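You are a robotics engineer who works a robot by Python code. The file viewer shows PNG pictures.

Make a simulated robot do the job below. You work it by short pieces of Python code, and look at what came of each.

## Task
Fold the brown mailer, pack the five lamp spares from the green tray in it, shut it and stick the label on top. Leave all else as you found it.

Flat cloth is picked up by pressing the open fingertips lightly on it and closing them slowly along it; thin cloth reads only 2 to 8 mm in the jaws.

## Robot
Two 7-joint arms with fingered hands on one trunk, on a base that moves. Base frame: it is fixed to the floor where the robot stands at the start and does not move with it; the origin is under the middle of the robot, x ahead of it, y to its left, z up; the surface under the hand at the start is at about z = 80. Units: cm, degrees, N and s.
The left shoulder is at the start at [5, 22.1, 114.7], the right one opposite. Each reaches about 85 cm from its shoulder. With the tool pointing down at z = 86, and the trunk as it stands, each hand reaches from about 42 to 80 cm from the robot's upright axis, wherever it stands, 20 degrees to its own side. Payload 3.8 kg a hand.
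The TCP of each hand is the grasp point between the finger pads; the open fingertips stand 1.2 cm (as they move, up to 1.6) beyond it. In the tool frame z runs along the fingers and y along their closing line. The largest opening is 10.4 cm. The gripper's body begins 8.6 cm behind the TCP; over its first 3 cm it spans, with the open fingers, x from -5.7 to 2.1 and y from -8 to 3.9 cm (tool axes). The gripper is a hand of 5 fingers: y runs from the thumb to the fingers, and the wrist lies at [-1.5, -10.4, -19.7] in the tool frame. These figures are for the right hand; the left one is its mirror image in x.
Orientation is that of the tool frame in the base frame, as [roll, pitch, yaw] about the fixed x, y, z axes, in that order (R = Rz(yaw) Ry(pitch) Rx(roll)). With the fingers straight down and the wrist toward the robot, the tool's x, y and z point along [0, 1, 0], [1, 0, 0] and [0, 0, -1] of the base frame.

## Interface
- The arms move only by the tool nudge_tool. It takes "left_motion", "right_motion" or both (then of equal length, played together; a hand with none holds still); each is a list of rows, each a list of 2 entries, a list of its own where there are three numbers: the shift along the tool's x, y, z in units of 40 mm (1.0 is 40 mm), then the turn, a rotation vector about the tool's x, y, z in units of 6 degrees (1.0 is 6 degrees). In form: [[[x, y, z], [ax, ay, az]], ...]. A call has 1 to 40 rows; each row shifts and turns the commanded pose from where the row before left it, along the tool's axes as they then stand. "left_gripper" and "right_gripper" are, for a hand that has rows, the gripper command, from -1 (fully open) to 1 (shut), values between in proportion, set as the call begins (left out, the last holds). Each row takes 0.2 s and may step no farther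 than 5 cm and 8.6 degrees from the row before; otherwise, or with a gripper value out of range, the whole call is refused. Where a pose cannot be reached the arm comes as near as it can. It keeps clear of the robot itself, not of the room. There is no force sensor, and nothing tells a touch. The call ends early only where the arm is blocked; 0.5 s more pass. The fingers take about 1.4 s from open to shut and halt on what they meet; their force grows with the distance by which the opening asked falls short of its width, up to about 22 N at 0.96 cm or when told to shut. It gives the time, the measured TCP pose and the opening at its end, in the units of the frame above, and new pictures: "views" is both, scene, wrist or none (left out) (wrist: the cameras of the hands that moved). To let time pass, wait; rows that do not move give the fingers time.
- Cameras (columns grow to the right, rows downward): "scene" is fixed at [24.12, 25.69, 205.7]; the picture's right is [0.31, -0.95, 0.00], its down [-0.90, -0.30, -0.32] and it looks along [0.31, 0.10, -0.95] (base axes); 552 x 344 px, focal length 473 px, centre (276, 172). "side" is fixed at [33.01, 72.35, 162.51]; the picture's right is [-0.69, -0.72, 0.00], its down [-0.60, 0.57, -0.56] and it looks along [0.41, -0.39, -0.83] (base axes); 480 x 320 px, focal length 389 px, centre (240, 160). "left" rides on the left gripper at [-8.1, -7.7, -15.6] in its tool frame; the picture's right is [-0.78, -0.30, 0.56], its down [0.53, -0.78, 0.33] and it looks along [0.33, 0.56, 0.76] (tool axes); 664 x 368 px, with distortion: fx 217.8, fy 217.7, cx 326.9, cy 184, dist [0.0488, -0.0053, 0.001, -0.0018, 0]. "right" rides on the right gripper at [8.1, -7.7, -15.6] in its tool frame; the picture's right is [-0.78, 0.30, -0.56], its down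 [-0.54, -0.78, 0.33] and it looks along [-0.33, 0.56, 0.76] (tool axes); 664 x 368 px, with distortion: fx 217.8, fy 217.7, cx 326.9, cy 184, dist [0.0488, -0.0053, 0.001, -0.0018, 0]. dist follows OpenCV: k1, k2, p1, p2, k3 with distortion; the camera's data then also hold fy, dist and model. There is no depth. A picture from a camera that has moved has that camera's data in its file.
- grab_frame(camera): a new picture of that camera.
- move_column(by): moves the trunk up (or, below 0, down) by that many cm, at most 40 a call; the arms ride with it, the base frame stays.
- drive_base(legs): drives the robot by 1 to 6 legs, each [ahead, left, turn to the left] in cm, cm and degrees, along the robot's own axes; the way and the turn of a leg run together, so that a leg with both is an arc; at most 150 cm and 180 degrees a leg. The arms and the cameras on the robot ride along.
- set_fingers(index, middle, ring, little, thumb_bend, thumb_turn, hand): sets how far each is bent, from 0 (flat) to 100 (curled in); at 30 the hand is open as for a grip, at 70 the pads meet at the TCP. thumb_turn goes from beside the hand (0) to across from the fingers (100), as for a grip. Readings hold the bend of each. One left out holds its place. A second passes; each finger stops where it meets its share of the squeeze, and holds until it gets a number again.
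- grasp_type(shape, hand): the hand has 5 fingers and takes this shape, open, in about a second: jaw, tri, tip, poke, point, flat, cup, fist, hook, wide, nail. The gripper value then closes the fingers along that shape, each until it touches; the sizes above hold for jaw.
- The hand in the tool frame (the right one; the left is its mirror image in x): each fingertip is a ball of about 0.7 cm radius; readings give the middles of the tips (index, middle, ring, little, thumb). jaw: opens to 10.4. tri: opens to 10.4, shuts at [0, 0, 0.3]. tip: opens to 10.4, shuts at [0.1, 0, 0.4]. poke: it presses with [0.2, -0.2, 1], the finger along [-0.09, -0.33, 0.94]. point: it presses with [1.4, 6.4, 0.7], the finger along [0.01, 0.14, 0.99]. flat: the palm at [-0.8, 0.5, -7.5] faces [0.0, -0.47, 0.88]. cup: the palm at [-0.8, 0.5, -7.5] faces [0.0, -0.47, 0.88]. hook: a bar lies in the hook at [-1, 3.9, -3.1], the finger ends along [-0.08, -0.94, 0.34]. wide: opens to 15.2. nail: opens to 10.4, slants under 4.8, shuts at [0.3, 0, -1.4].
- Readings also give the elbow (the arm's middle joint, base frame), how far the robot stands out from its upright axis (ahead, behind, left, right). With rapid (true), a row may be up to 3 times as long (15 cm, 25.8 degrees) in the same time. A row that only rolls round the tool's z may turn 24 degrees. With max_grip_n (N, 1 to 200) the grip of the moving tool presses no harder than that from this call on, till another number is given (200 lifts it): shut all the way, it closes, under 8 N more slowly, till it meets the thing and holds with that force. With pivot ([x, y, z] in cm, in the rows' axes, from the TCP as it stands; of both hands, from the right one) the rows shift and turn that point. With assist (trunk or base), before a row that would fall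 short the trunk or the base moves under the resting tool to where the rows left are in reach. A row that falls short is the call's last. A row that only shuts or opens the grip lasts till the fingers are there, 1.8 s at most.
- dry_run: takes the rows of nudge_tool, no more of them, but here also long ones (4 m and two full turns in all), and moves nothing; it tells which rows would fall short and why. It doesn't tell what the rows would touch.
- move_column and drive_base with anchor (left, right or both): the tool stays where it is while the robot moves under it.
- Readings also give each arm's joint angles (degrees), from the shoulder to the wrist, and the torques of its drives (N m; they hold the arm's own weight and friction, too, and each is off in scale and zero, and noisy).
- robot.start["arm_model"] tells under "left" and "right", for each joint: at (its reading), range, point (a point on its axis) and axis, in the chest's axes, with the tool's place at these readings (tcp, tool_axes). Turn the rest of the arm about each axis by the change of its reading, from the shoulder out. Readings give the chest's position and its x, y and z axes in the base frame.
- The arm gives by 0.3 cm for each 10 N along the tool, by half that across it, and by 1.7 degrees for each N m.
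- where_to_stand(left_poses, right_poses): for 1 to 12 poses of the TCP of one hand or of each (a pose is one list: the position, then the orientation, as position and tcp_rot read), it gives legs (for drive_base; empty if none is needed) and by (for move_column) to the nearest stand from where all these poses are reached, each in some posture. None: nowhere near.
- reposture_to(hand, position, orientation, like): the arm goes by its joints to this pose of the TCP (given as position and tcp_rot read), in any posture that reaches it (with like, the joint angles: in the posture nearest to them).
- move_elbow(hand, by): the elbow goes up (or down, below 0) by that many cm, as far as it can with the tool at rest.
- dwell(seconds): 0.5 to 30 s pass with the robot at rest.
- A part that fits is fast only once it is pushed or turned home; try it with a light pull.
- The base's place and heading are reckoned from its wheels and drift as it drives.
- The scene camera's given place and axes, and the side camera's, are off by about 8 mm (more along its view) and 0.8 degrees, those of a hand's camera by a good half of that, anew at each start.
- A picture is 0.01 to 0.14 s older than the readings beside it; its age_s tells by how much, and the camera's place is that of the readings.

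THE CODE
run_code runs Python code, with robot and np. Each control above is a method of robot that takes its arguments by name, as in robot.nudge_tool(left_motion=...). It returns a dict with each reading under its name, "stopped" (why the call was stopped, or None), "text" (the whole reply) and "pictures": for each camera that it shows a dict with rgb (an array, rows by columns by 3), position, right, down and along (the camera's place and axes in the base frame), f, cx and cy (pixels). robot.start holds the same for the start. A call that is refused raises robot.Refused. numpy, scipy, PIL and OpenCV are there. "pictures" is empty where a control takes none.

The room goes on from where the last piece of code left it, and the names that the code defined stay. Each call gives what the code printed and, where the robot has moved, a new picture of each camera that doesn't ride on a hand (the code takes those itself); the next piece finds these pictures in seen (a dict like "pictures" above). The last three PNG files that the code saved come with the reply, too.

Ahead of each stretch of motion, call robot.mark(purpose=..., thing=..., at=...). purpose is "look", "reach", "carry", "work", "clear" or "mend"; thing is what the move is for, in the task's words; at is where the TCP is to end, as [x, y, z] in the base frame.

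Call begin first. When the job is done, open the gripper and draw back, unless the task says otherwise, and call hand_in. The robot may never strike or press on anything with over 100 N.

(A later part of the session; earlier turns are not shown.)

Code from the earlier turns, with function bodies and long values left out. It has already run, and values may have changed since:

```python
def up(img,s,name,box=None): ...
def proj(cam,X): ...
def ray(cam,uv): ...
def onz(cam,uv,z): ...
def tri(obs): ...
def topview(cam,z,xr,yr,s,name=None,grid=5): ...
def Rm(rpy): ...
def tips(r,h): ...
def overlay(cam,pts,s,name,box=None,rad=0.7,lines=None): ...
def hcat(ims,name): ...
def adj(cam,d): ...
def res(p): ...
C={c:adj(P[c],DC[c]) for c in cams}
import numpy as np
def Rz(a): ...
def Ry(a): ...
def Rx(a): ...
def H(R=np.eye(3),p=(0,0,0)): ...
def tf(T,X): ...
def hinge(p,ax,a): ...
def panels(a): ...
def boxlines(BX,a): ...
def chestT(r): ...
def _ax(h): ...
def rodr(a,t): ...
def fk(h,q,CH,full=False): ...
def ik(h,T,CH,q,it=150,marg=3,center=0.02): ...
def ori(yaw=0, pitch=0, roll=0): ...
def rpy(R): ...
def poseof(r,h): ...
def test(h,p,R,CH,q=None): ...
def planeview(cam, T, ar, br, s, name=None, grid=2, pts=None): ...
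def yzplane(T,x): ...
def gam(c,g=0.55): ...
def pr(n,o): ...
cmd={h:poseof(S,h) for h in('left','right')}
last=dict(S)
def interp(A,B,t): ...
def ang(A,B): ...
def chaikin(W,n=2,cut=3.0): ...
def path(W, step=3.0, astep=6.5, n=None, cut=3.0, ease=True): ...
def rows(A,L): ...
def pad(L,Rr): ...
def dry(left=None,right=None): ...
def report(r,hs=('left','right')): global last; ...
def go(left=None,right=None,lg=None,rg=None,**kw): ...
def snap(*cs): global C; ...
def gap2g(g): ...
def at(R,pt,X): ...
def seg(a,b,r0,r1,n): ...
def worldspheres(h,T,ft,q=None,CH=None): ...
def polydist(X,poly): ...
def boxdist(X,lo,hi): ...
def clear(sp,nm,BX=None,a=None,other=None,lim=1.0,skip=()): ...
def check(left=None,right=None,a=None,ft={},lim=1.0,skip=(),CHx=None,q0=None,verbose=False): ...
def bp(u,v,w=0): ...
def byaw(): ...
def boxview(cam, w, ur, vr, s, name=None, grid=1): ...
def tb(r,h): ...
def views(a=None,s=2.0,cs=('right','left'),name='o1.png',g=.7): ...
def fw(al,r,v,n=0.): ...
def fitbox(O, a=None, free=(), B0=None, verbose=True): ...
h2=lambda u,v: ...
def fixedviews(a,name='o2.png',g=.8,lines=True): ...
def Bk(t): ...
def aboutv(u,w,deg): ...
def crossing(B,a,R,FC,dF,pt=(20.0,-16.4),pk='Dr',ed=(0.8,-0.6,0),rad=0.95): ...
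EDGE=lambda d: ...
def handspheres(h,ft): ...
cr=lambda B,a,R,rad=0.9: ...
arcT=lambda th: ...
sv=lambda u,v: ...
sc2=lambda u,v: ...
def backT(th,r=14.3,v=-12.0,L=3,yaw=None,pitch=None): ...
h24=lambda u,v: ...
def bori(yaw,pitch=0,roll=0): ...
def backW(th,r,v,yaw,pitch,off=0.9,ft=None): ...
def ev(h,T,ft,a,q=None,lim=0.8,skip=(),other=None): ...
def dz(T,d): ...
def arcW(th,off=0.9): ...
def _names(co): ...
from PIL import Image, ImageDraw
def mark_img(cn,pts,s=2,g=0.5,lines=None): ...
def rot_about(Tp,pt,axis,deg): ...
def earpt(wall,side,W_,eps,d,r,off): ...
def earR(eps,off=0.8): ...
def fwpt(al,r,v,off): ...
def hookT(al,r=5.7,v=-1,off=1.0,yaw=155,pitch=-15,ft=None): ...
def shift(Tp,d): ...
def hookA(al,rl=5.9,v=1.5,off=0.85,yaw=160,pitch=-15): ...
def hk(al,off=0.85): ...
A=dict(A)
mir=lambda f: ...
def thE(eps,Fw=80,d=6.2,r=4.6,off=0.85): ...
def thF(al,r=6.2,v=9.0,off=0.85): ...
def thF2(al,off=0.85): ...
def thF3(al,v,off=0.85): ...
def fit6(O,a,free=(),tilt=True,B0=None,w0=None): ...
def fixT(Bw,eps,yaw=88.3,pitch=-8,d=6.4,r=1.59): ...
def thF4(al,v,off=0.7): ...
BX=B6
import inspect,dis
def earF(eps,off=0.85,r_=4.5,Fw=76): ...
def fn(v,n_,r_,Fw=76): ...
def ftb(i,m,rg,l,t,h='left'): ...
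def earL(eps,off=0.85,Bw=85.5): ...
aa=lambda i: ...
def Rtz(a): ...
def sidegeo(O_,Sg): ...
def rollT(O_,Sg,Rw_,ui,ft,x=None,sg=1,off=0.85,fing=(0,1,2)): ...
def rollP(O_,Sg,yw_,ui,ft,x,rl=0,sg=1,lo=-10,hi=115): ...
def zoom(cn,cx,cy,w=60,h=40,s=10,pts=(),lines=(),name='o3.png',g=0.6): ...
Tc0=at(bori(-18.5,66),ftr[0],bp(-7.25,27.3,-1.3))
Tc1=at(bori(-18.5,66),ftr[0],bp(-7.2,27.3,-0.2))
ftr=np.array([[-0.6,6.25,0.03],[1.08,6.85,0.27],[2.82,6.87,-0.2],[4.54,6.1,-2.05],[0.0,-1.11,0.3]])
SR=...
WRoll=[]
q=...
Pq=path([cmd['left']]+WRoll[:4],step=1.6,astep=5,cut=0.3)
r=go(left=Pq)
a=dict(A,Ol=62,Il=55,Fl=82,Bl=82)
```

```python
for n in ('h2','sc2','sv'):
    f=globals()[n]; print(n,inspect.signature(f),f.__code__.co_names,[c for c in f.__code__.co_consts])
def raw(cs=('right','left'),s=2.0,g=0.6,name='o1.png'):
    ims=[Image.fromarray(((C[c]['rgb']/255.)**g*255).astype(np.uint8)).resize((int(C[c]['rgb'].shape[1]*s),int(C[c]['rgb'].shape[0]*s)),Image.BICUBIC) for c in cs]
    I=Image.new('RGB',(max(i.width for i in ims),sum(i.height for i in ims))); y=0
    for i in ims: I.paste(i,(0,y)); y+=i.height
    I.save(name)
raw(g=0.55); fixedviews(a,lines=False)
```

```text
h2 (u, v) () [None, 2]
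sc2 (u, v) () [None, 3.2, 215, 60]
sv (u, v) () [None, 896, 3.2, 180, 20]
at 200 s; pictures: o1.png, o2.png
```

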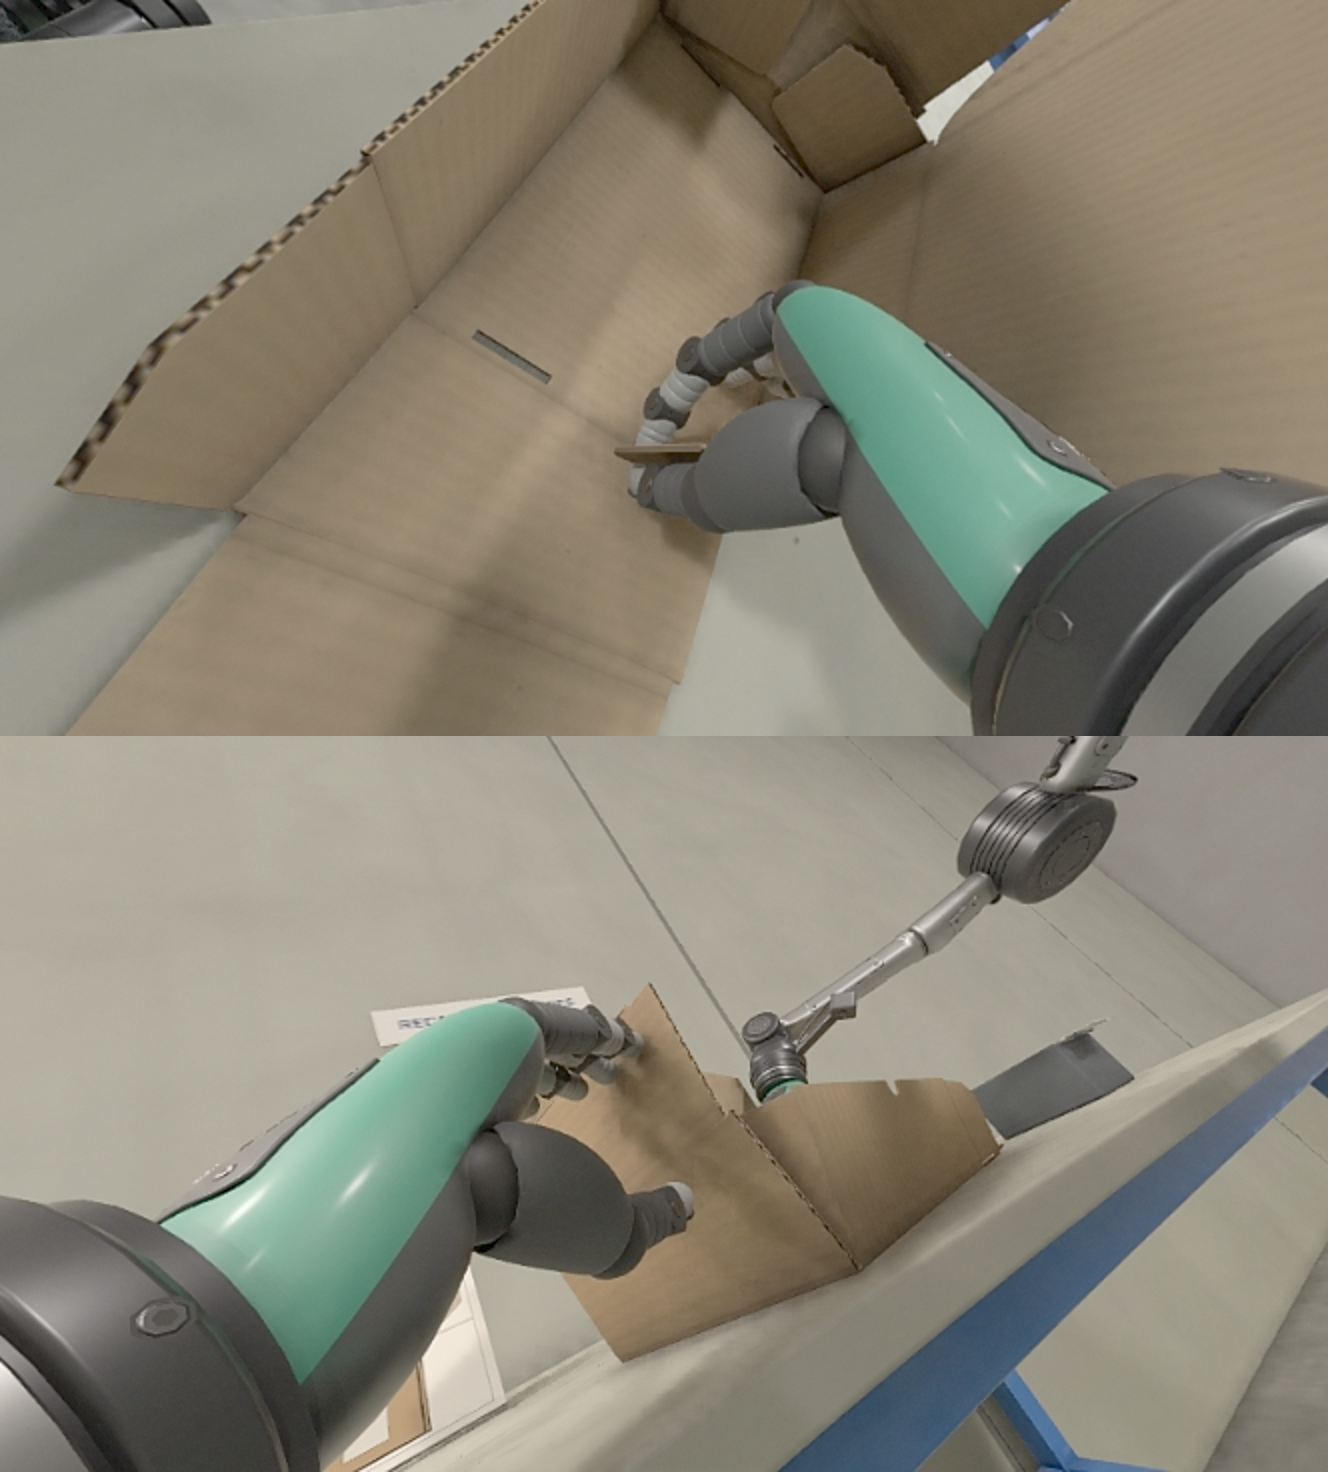

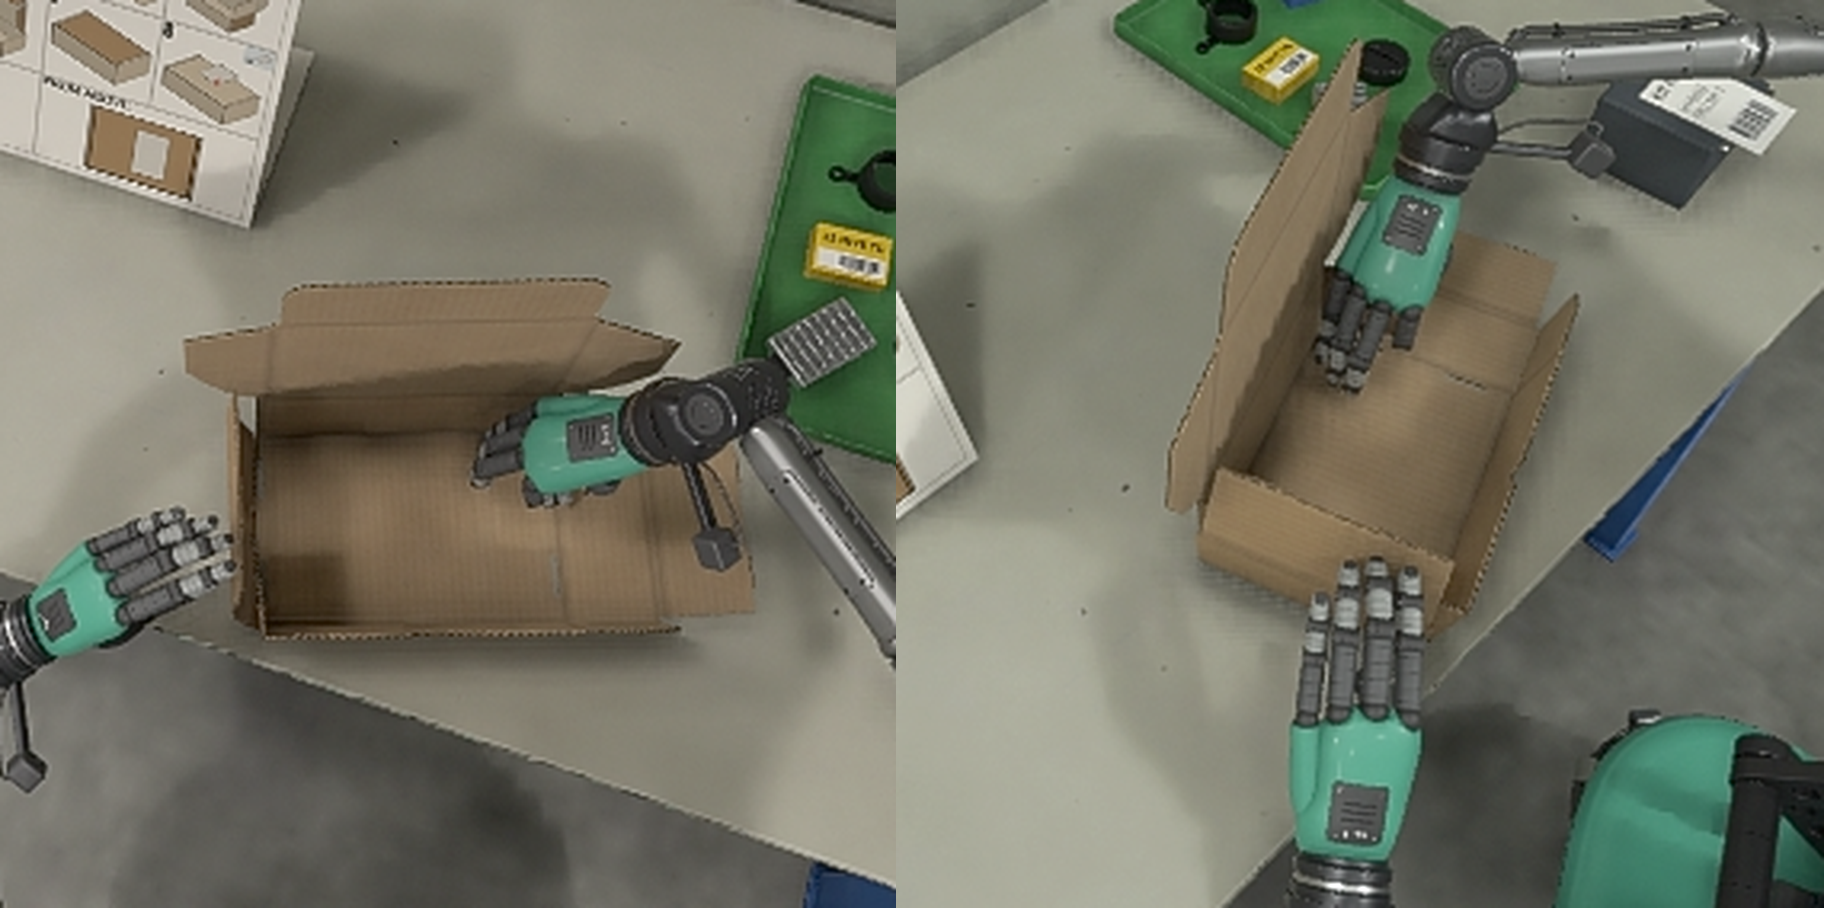

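```python
O=[('left',h2(860,1270-736),'Ol',-8.55,12.78),('left',h2(623,1361-736),'Ol',8.55,12.78),('left',h2(733,1110-736),'Ol',-8.55,20.33),('left',h2(651,984-736),'Il',-7.8,28.05),
('right',h2(368,154),'F',-15.85,-12.55),('right',h2(416,309),'base',-8.45,-12.6),('right',h2(930,140),'B',16.0,12.55),('right',h2(826,193),'base',8.45,12.6),('right',h2(661,13),'base',-8.45,12.6),
('right',h2(920,116),'Ol',8.55,20.33),('right',h2(772,102),'Bl',8.7,20.4),('right',h2(772,80),'Fl',-8.7,20.4),('right',h2(843,44),'Bl',14.05,20.4),('right',h2(680,685),'Or',8.55,-20.33),('right',h2(245,514),'Or',-8.55,-20.33),
('side',sv(1219,467),'Il',7.8,28.05),('side',sv(1452,562),'Il',-7.8,28.05),('side',sv(1199,552),'Ol',8.55,20.33),('scene',sc2(266,636),'F',-15.85,12.55)]
Bf,af=fit6(O,dict(A,Ol=72,Il=30,F=76,B=81,Fl=85,Bl=85),free=('Ol','Il','F','B','Fl','Bl'),tilt=True)
print(Bf,af); print(np.linalg.inv(BX)@Bf)
```

```text
fit [56.24 19.75 19.68 -0.29  0.16  0.02 76.89 19.4  76.02 82.93 87.53 80.73] ('Ol', 'Il', 'F', 'B', 'Fl', 'Bl')
 res [[-0.3, 0.0], [-0.7, 0.4], [-0.2, -0.1], [-0.1, 0.1], [-0.1, 0.1], [-0.1, 0.2], [0.1, -0.0], [-0.5, 0.3], [-0.6, 0.1], [0.4, -0.1], [-0.2, -0.0], [-1.0, -0.1], [0.1, -0.0], [0.2, -0.1], [-0.3, -0.0], [-0.0, -0.0], [0.0, -0.1], [-0.2, -0.9], [-0.2, 0.1]]
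[[ 0.94 -0.34  0.   56.24]
 [ 0.34  0.94  0.01 19.75]
 [-0.   -0.01  1.   80.22]
 [ 0.    0.    0.    1.  ]] {'B': np.float64(82.92781612497947), 'L': 9, 'Dr': 13.4, 'Dl': -0.8, 'Bl': np.float64(80.73379698625195), 'Br': 85, 'F': np.float64(76.01935489450142), 'Fl': np.float64(87.53234290302514), 'Fr': -2, 'Ol': np.float64(76.89144778237397), 'Il': np.float64(19.39665825208916)}
[[ 1.   -0.02  0.   -0.07]
 [ 0.02  1.    0.01 -0.02]
 [-0.   -0.01  1.    0.02]
 [ 0.    0.    0.    1.  ]]
at 200 s; pictures: none, as the robot has not moved
```

```python
BX=H(Rz(19.68) if Rz(19.68).shape==(3,3) else Rz(19.68)[:3,:3],(56.24,19.75,80.2)); print(BX,byaw())
A.update(F=76,B=83,Fl=88,Bl=83,Br=81,Ol=77,Il=19.4,L=7)
print(tb(r,'left'))
ftr=np.array([[-0.75,6.85,-0.1],[1.15,6.9,0.2],[2.82,6.87,-0.2],[4.54,6.1,-2.05],[-0.05,-1.05,0.32]])
SR=[(79,34,-76,68,-5.9,4.9),(83,50,-82,None,-5.9,4.9),(90,64,-87,None,-5.9,4.9),(90,78,-89,None,-5.9,5.0),(90,90,-90,None,-5.9,5.0)]
WRoll=[];q=None
for O_,Sg,yw_,pt_,ui,x in SR:
    if pt_: Tq,info=rollT(O_,Sg,bori(yw_,pt_),ui,ftr,x)
    else: Tq,info=rollP(O_,Sg,yw_,ui,ftr,x,hi=125-O_*0.5,lo=10)
    WRoll.append(Tq); print(O_,Sg,info); q=ev('left',Tq,ftr,dict(A,Ol=O_,Il=Sg,Bl=90,Fl=90),q,lim=0.9)
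```

```text
[[ 0.94 -0.34  0.   56.24]
 [ 0.34  0.94  0.   19.75]
 [ 0.    0.    1.   80.2 ]
 [ 0.    0.    0.    1.  ]] 19.68
[[-5.75 15.   12.97]
 [-3.55 15.33 12.9 ]
 [-2.19 16.24 12.96]
 [-1.22 18.67 12.66]
 [-5.39 16.54  5.16]]
79 34 k0 x 4.9 | thumb r 6.0 off 1.8 u -5.8 | idx [13. 13.] th [15.7  5.5]
  e0.0 [27, 22, -7, 67, 128, -82, -97] Il/index_tip 0.1; Il/middle_tip 0.2
83 50 p61 k1 x 4.8 | thumb r 5.4 off 0.8 u -5.7 | idx [10.8 12.4] th [14.3  5.3]
  e0.0 [33, 23, -11, 65, 124, -85, -94] Ol/thumb_tip 0.1; Il/middle_tip 0.1; Il/index_tip 0.2; Il/ring_tip 0.6
90 64 p46 k1 x 5.0 | thumb r 5.3 off 0.8 u -5.5 | idx [ 8.4 11.3] th [13.6  5.3]
  e0.0 [39, 26, -19, 69, 115, -83, -86] Ol/thumb_tip 0.1; Il/middle_tip 0.1; Il/index_tip 0.3; Fl/thumb_tip 0.3; Il/ring_tip 0.5
90 78 p38 k1 x 5.1 | thumb r 5.1 off 0.8 u -5.3 | idx [ 7.6 10.2] th [13.6  5.1]
  e0.0 [42, 28, -23, 71, 109, -83, -82] Ol/thumb_tip 0.1; Il/middle_tip 0.1; Fl/thumb_tip 0.3; Il/index_tip 0.3; Il/ring_tip 0.4
90 90 p33 k1 x 5.2 | thumb r 4.5 off 0.8 u -5.2 | idx [7.2 9.2] th [13.6  4.5]
  e0.0 [44, 29, -25, 71, 106, -83, -80] Ol/thumb_tip 0.1; Il/middle_tip 0.1; Il/index_tip 0.3; Fl/thumb_tip 0.3; Il/ring_tip 0.4
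at 200 s; pictures: none, as the robot has not moved
```

```python
SR=[(79,34,-76,68,-5.9,4.9),(83,50,-82,None,-5.9,4.9),(87.5,66,-87,None,-5.9,4.9),(88.5,80,-89,None,-5.9,5.0),(88.5,92,-90,None,-5.9,5.0)]
WRoll=[(rollT(O_,Sg,bori(yw_,pt_),ui,ftr,x) if pt_ else rollP(O_,Sg,yw_,ui,ftr,x,hi=125-O_*0.5,lo=10))[0] for O_,Sg,yw_,pt_,ui,x in SR]
Pq=path([cmd['left']]+WRoll,step=1.2,astep=4,cut=0.3); print(len(Pq))
r=go(left=Pq)
print(r['left_fingertips'],r['left_bend']); print(tb(r,'left'))
snap('left','right','scene','side')
a=dict(A,Ol=88.5,Il=92,Fl=90,Bl=90); views(a); fixedviews(a)
```

```text
14
>> None ["left joints allow a turn about the tool's z of: [100.0, -230.0]"]
left [46.92, 30.47, 85.59] [145.4, -0.2, 20.0] off [-0.07  0.16  0.21] 0.6 gap 6.28 q [44, 29, -25, 71, 108, -83, -82]
right [62.71, 8.26, 82.08] [-173.4, 0.7, -160.5] off [0.24 0.36 0.68] 1.6 gap 0.06 q [76, 33, -71, 61, 99, -73, -67]
[[-0.79, 6.59, -0.11], [1.02, 7.12, 0.23], [2.82, 6.87, -0.2], [4.54, 6.1, -2.05], [-0.13, -1.02, 0.33]] [25.0, 24.0, 24.0, 25.0, 67.0, 100.0]
[[-5.94  7.87  9.22]
 [-4.13  7.25  9.25]
 [-2.33  7.71  9.47]
 [-0.62  9.4  10.56]
 [-5.3  13.88  4.54]]
at 204 s; pictures: scene, side, o1.png, o2.png
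```

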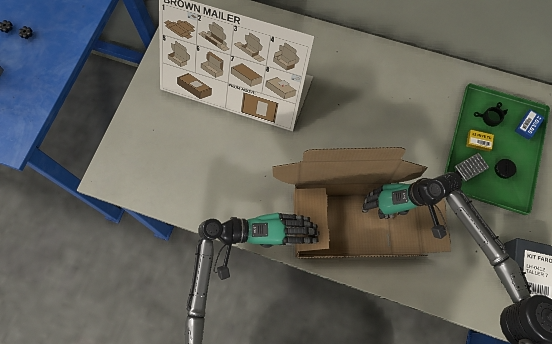

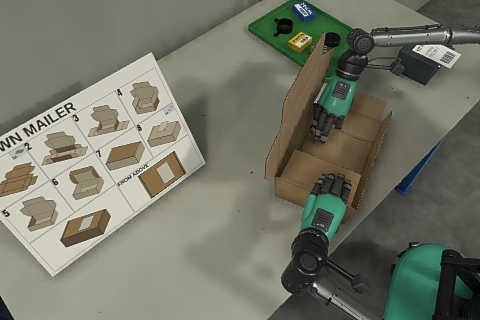

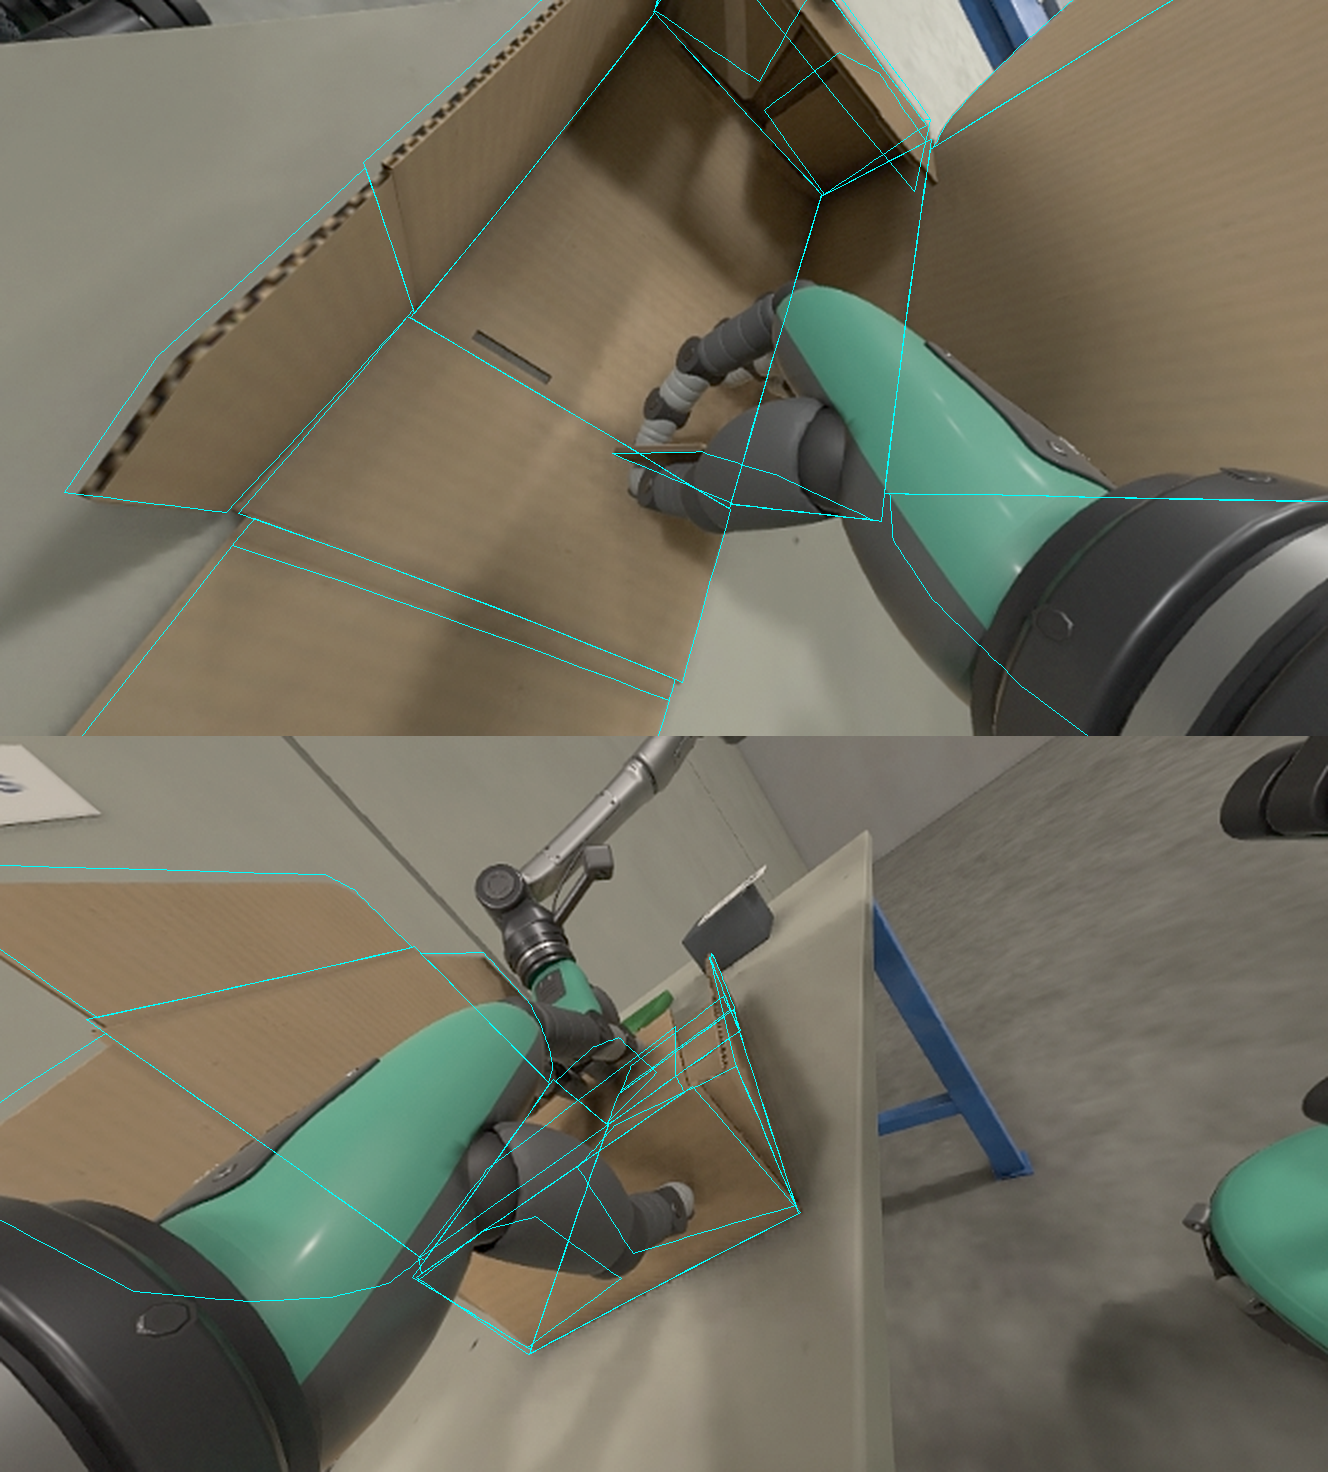

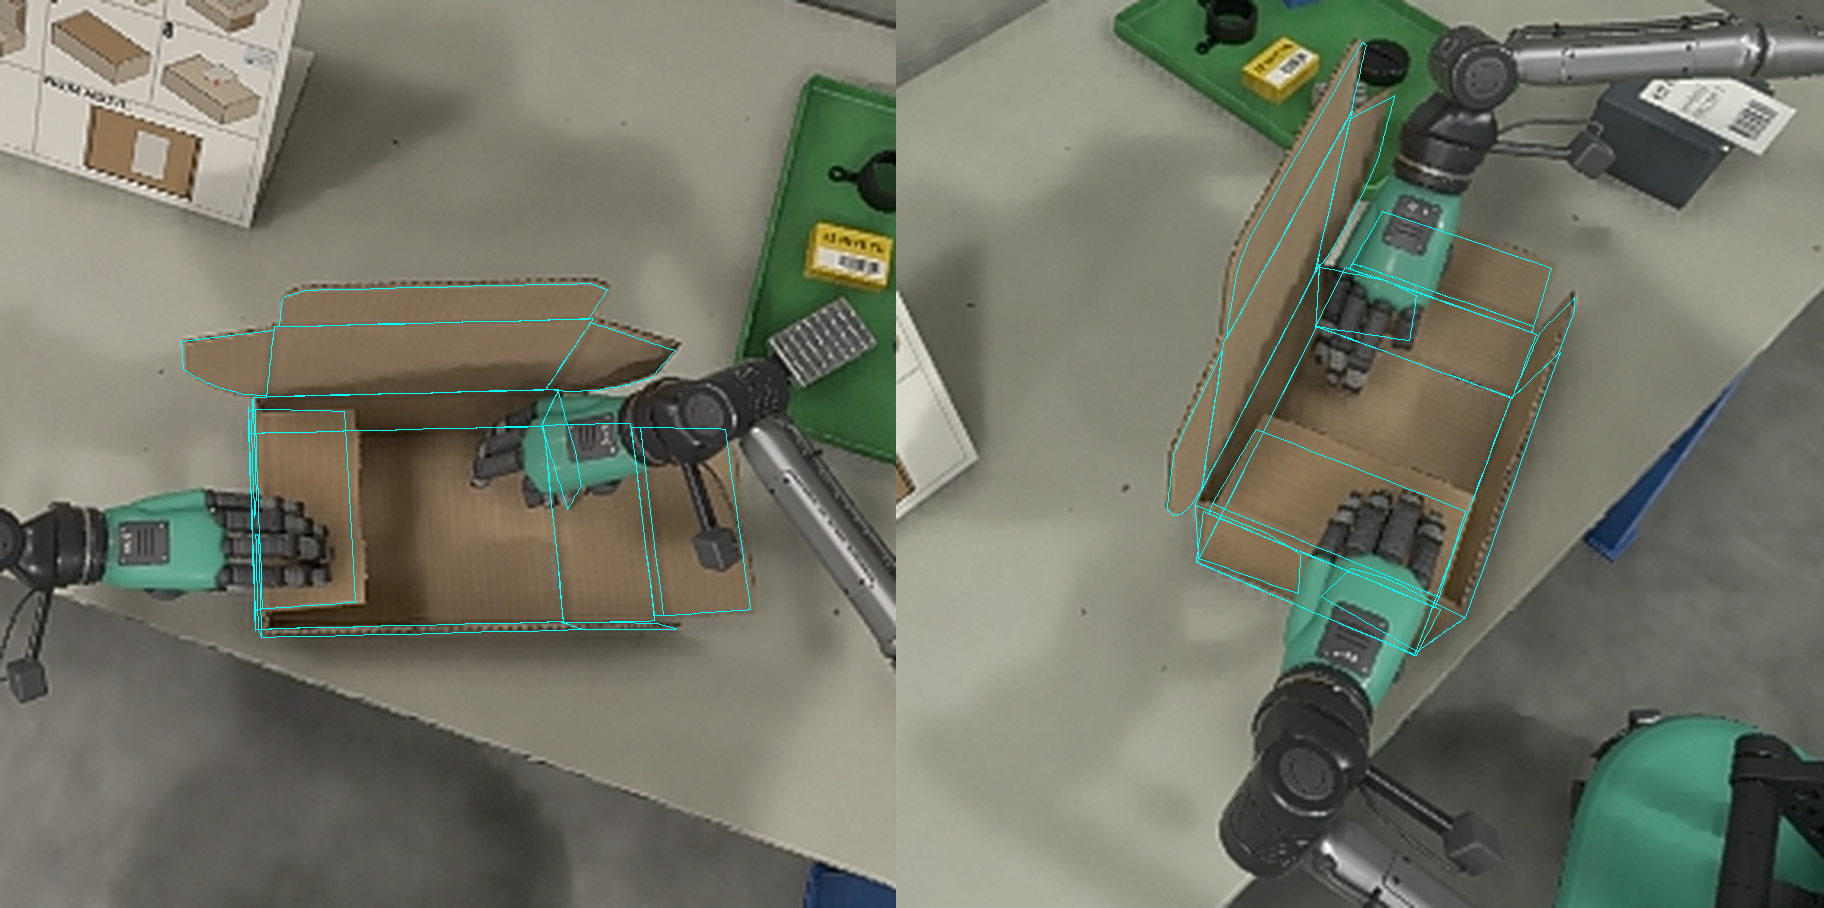

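```python
I1=zoom('right',400,60,100,60,6,name=None,g=0.45); I2=zoom('left',350,185,100,70,6,name=None,g=0.6)
I=Image.new('RGB',(1200,1560)); I.paste(I1,(0,0)); I.paste(I2,(0,720)); I.save('o3.png')
```

```text
at 204 s; pictures: o3.png
```

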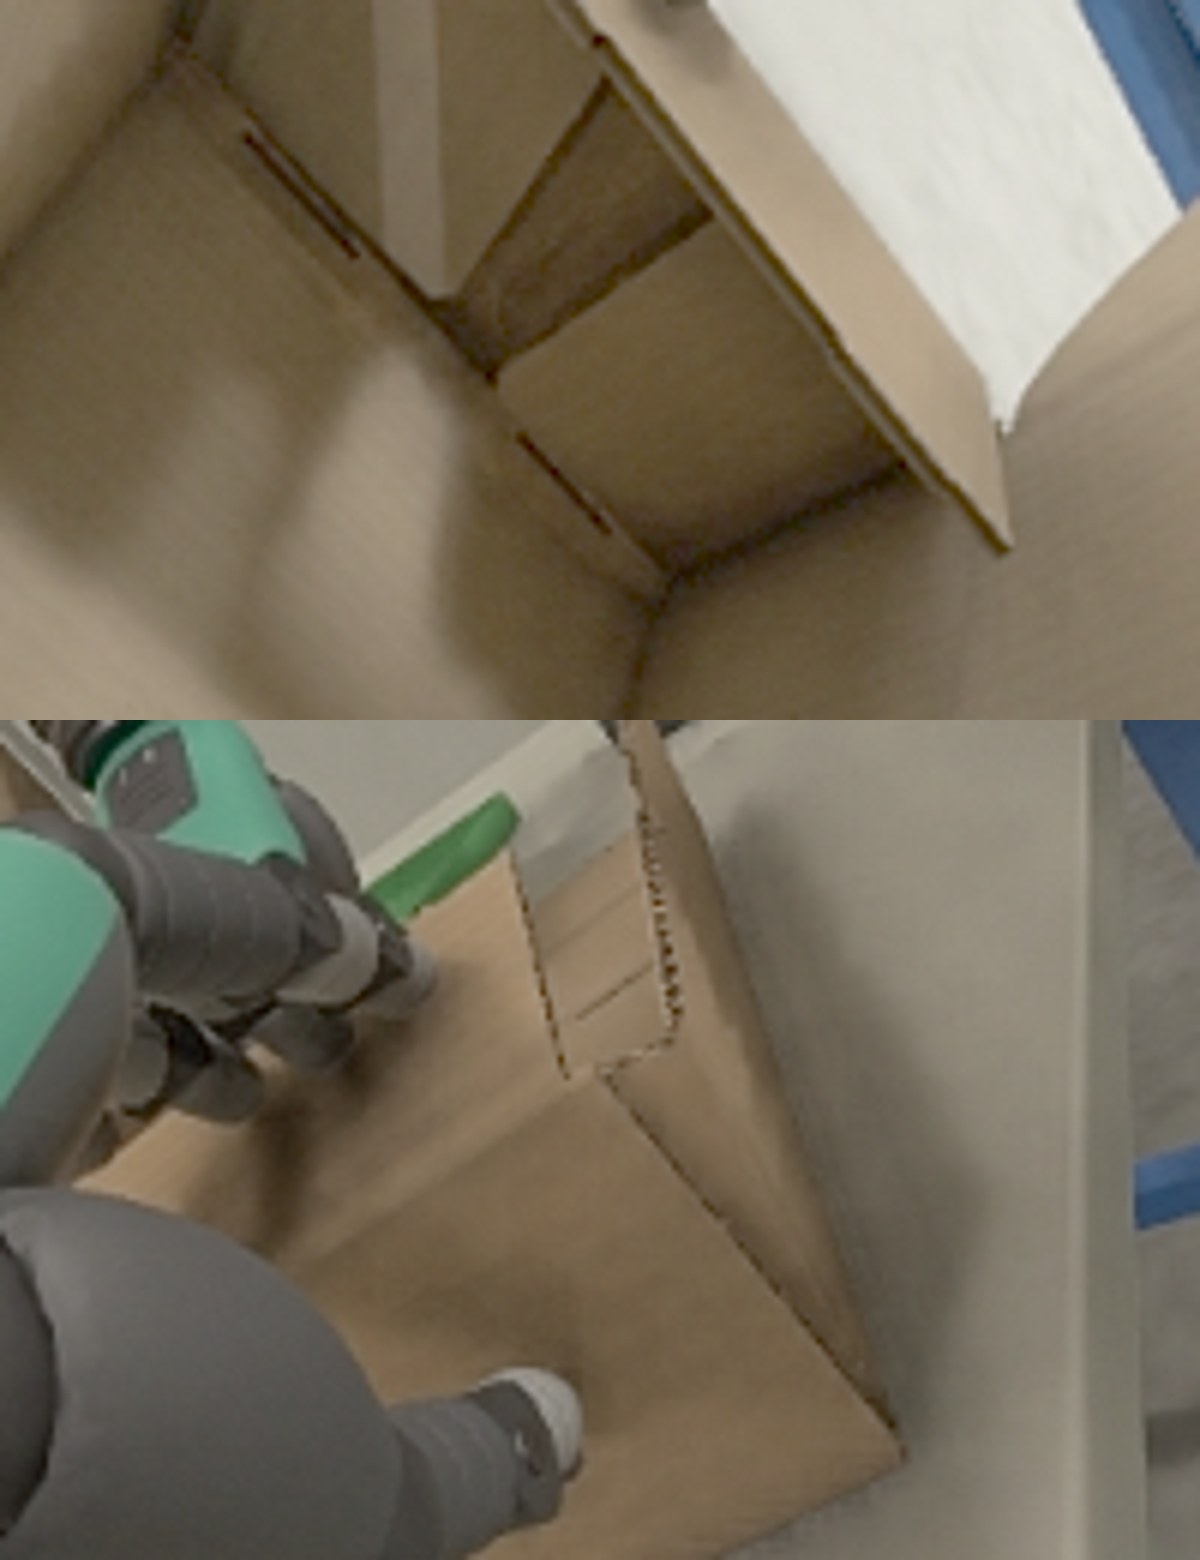

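```python
zr=lambda X,Y:(300+X/6-0.5,Y/6-0.5); zl=lambda X,Y:(250+X/6-0.5,115+(Y-720)/6-0.5)
O=[('right',zr(455,300),'Fl',-8.7,20.4),('right',zr(495,378),'Bl',8.7,20.4),('right',zr(662,595),'base',8.45,12.6),('right',zr(1008,548),'Il',7.8,28.05),('right',zr(178,55),'base',-8.45,12.6),
('left',zl(905,1455),'Ol',-8.55,12.78),('left',zl(603,1073),'Ol',-8.55,20.33),('left',zl(568,1078),'Il',-8.15,21.08),('left',zl(512,850),'Il',-7.8,28.05),('left',zl(674,1043),'F',-15.85,12.55),('left',h2(530,1350-736),'Ol',8.55,12.78),
('right',h2(386,165),'F',-15.85,-12.55),('right',h2(416,309),'base',-8.45,-12.6),('right',h2(932,142),'B',16.0,12.55),('right',h2(680,685),'Or',8.55,-20.33),('right',h2(245,514),'Or',-8.55,-20.33),
('side',sv(1265,414),'Il',7.8,28.05),('side',sv(1475,497),'Il',-7.8,28.05),('scene',sc2(355,410),'Il',7.8,28.05),('scene',sc2(365,602),'Il',-7.8,28.05)]
Bf,af=fit6(O,dict(A,Ol=90,Il=90,F=79,B=83,Fl=95,Bl=90),free=('Ol','Il','F','B','Fl','Bl'),tilt=True)
print(np.linalg.inv(BX)@Bf)
```

```text
fit [ 56.21  19.73  19.42  -0.47  -0.73  -0.02  96.49  74.42  80.65  80.59
  95.59 102.44] ('Ol', 'Il', 'F', 'B', 'Fl', 'Bl')
 res [[-0.1, -0.1], [-0.1, -0.0], [0.1, -0.0], [0.0, 0.2], [-0.5, 0.0], [0.1, 0.3], [-0.1, -0.1], [-0.2, -0.6], [-0.2, 0.0], [0.1, 0.1], [-0.1, 0.3], [-0.0, 0.2], [-0.2, 0.1], [0.1, 0.0], [0.2, -0.0], [-0.4, -0.1], [-0.1, 0.0], [-0.1, 0.1], [-0.1, -0.1], [-0.1, -0.0]]
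[[ 1.    0.   -0.01 -0.03]
 [-0.    1.    0.01 -0.01]
 [ 0.01 -0.01  1.   -0.02]
 [ 0.    0.    0.    1.  ]]
at 204 s; pictures: none, as the robot has not moved
```

```python
BX=H(Rz(19.45),(56.22,19.74,80.2)); A.update(F=80.6,B=81,Fl=95,Bl=100,Ol=95,Il=76)
r=robot.set_fingers(hand='left',index=38,middle=38,ring=38,little=34); report(r)
print(r['left_fingertips'],r['left_bend']); print(tb(r,'left')); print(tb(r,'right'))
snap('left','right','scene','side')
a=dict(A,Ol=89,Il=110); views(a); fixedviews(a)
```

```text
left [47.0, 30.4, 85.8] [145.3, -0.3, 19.7] off [0.01 0.09 0.42] 0.6 gap 5.53 q [44, 29, -26, 71, 108, -83, -82]
right [62.71, 8.23, 82.07] [-173.4, 0.7, -160.5] off [0.24 0.33 0.67] 1.6 gap 0.06 q [76, 33, -71, 61, 99, -72, -67]
[[-0.76, 5.84, 0.24], [1.07, 6.1, 0.38], [2.8, 5.49, -0.04], [4.23, 5.38, -1.61], [-0.17, -1.1, 0.32]] [31.0, 29.0, 34.0, 35.0, 68.0, 100.0]
[[-5.9   8.18  8.72]
 [-4.07  7.9   8.77]
 [-2.34  8.64  8.77]
 [-0.92  9.63 10.01]
 [-5.31 13.84  4.71]]
[[  1.69 -13.2    2.3 ]
 [  3.37  -7.05   0.91]
 [  4.99  -7.13   1.17]
 [  6.54  -7.05   3.17]
 [  2.45 -14.27   1.51]]
at 205 s; pictures: scene, side, o1.png, o2.png
```

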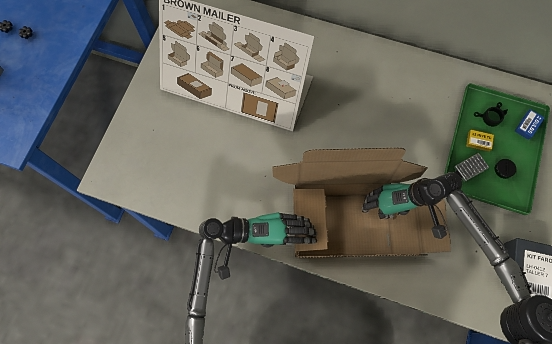

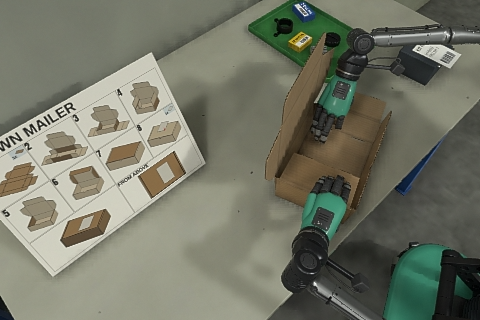

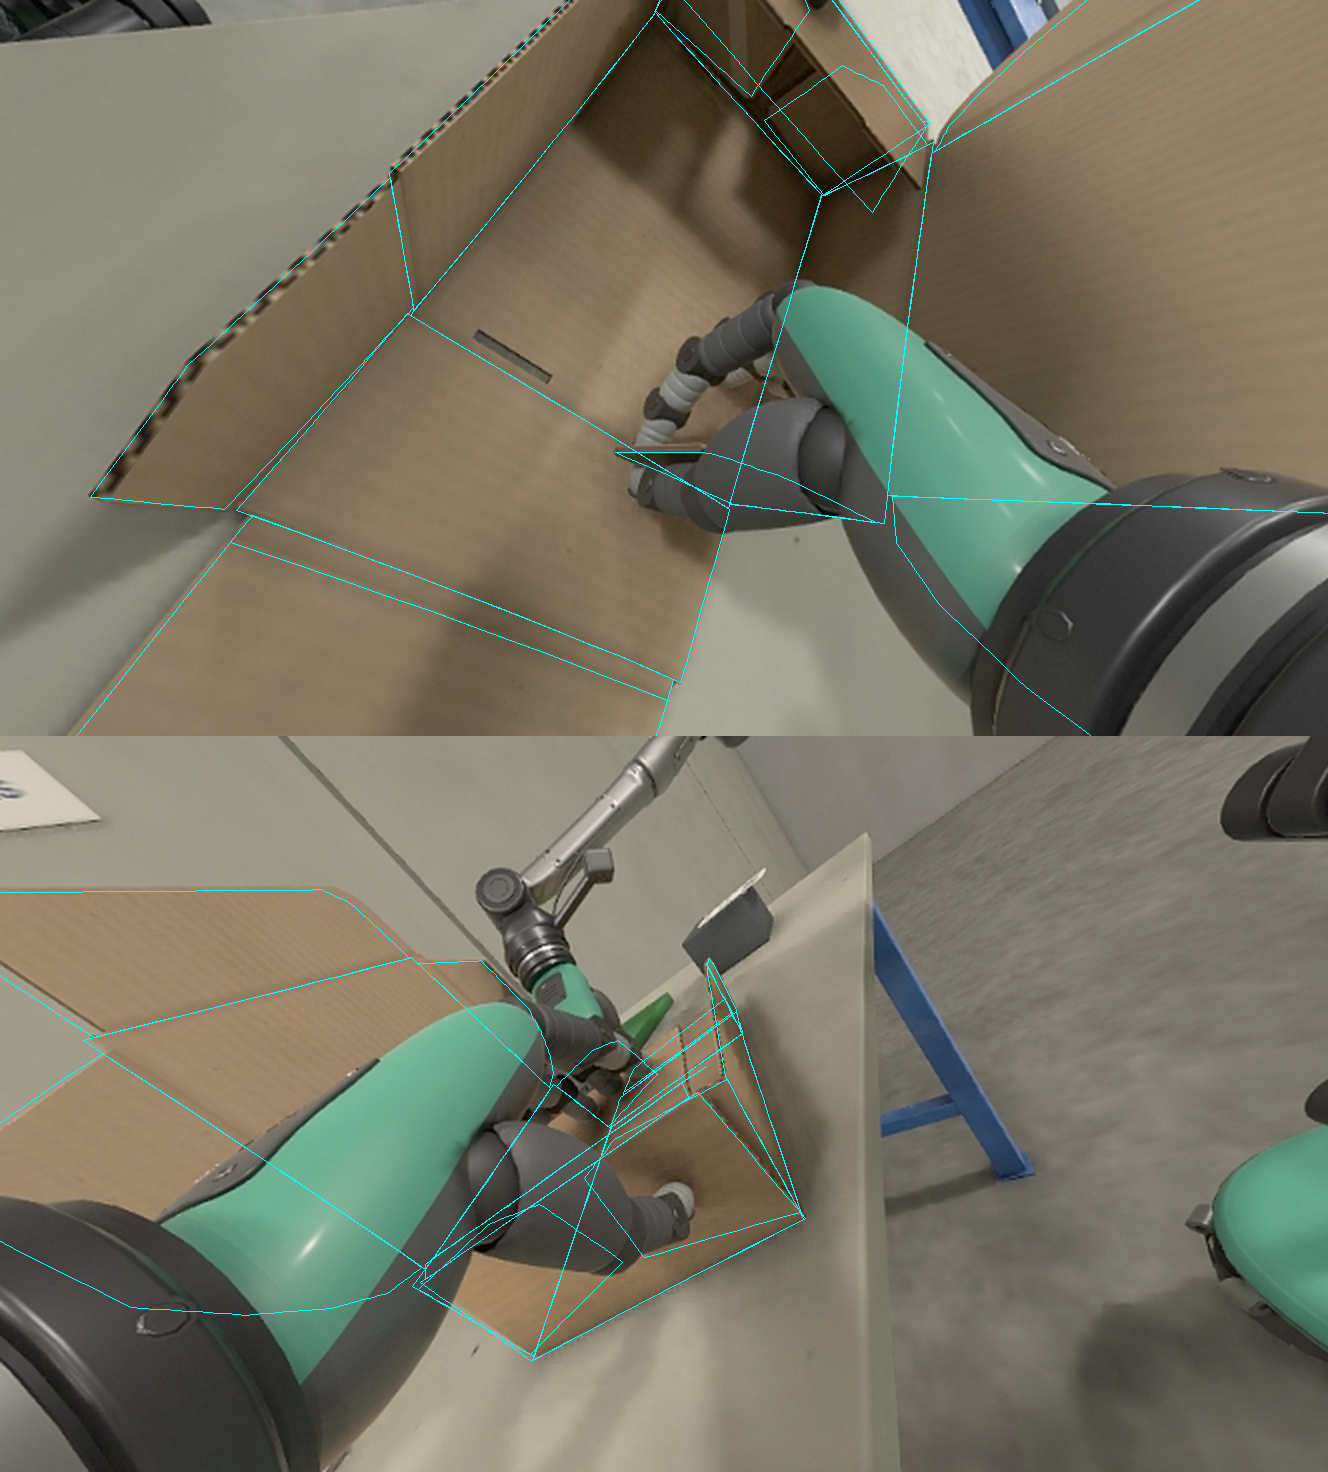

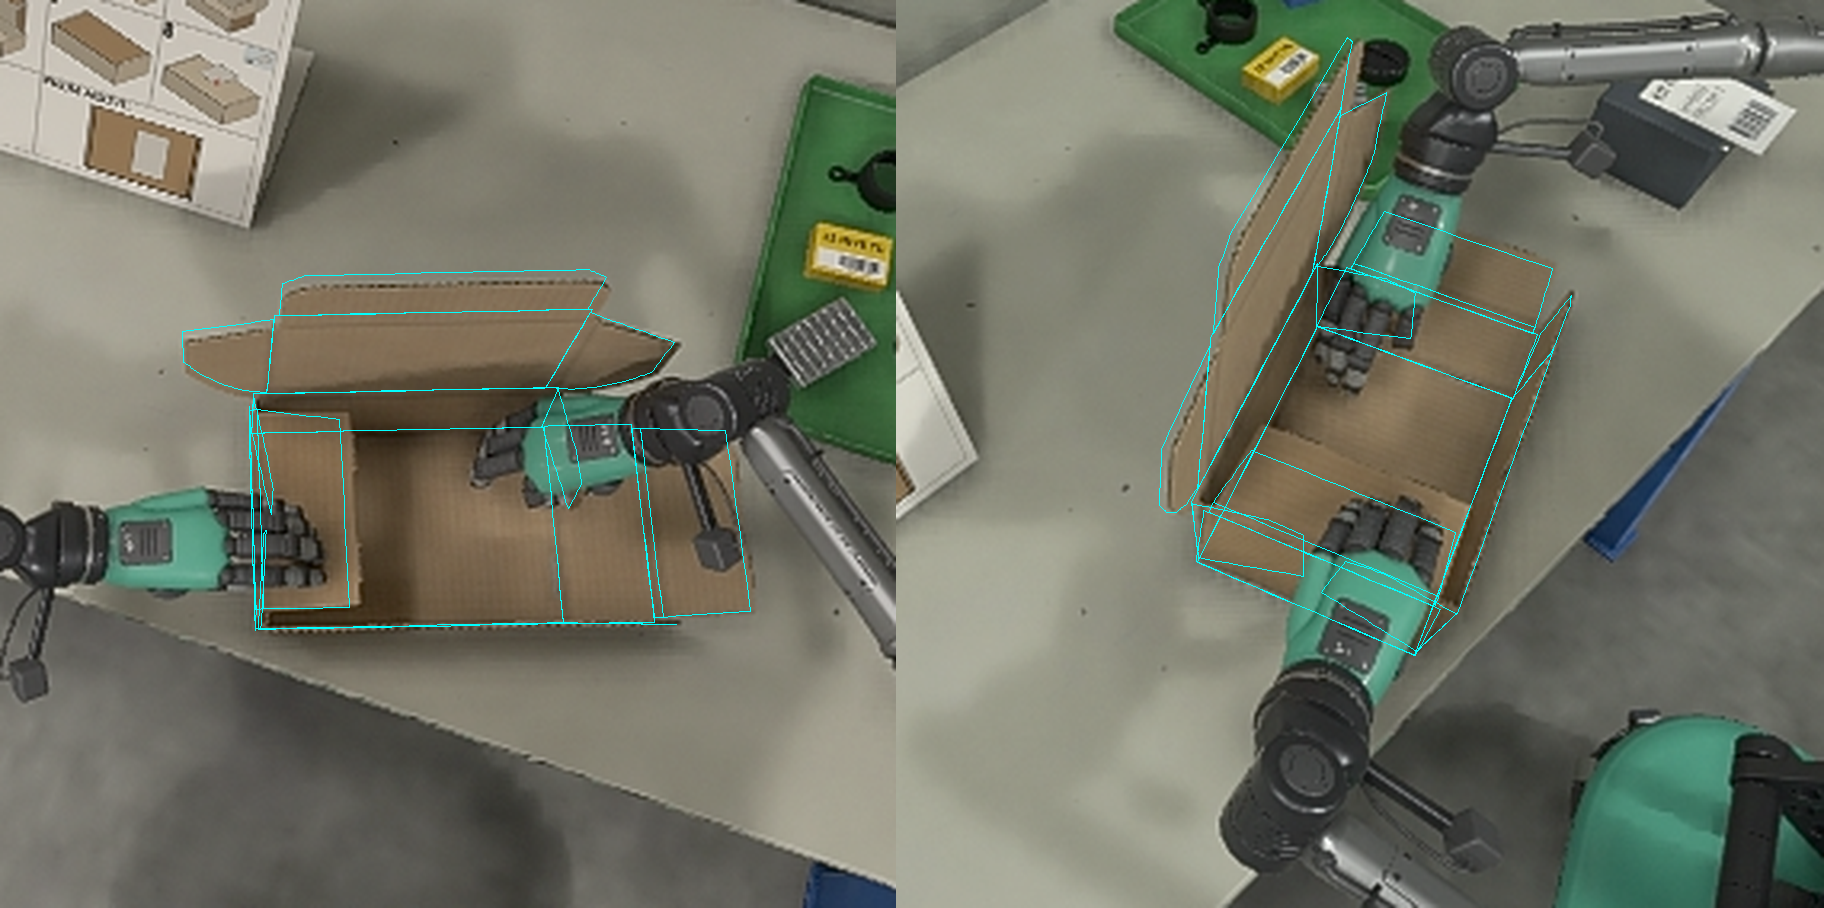

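```python
uax=BX[:3,0]
pvR=tf(cmd['right'],np.array(last['right_fingertips'])[1])
TRn=rot_about(cmd['right'],pvR,uax,5.0)
print(np.round(tf(np.linalg.inv(BX),tf(TRn,np.array(last['right_fingertips'])))-tf(np.linalg.inv(BX),tf(cmd['right'],np.array(last['right_fingertips']))),2))
th=np.array([-0.1,-1.08,0.32])
def thT(p_,w_,v_=13.65,u_=-5.25,yw_=-89.8): return at(bori(yw_,p_),th,bp(u_,v_,w_))
print(tf(np.linalg.inv(BX),tf(cmd['left'],th)))
PRq=path([cmd['right'],TRn],n=4); PLq=[cmd['left']]*3+path([cmd['left'],thT(21,4.0)],n=6)
r=go(left=PLq,right=PRq)
print(r['left_fingertips'],r['left_bend']); print(tb(r,'left')); print(tb(r,'right'))
snap('left','right','scene','side')
a=dict(A,Ol=89,Il=120,B=85,Bl=90,Fl=90,F=83); views(a); fixedviews(a)
```

```text
[[ 0.   -0.11 -0.54]
 [ 0.   -0.    0.  ]
 [ 0.   -0.02 -0.01]
 [ 0.   -0.19 -0.  ]
 [ 0.   -0.04 -0.63]]
[-5.28 13.75  4.31]
>> None ["left joints allow a turn about the tool's z of: [110.0, -220.0]", "right joints allow a turn about the tool's z of: [200.0, -30.0]"]
left [46.86, 30.16, 85.0] [158.9, 0.1, 19.6] off [-0.26  0.11  0.11] 0.1 gap 4.14 q [47, 31, -32, 77, 98, -81, -72]
right [62.72, 7.87, 81.71] [-178.0, 0.8, -160.9] off [0.23 0.04 0.83] 1.5 gap 0.11 q [74, 34, -69, 60, 102, -72, -71]
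[[-0.75, 4.71, 0.54], [1.14, 4.68, 0.36], [2.81, 4.85, 0.09], [4.23, 5.38, -1.61], [-0.06, -0.89, 0.15]] [39.0, 39.0, 38.0, 35.0, 68.0, 100.0]
[[-6.09  8.35  5.99]
 [-4.2   8.45  6.15]
 [-2.53  8.39  6.46]
 [-1.11  8.51  8.23]
 [-5.42 13.72  4.34]]
[[  1.58 -13.57   1.92]
 [  3.35  -7.28   0.99]
 [  4.92  -7.45   1.29]
 [  6.46  -7.54   3.29]
 [  2.34 -14.58   1.05]]
at 207 s; pictures: scene, side, o1.png, o2.png
```

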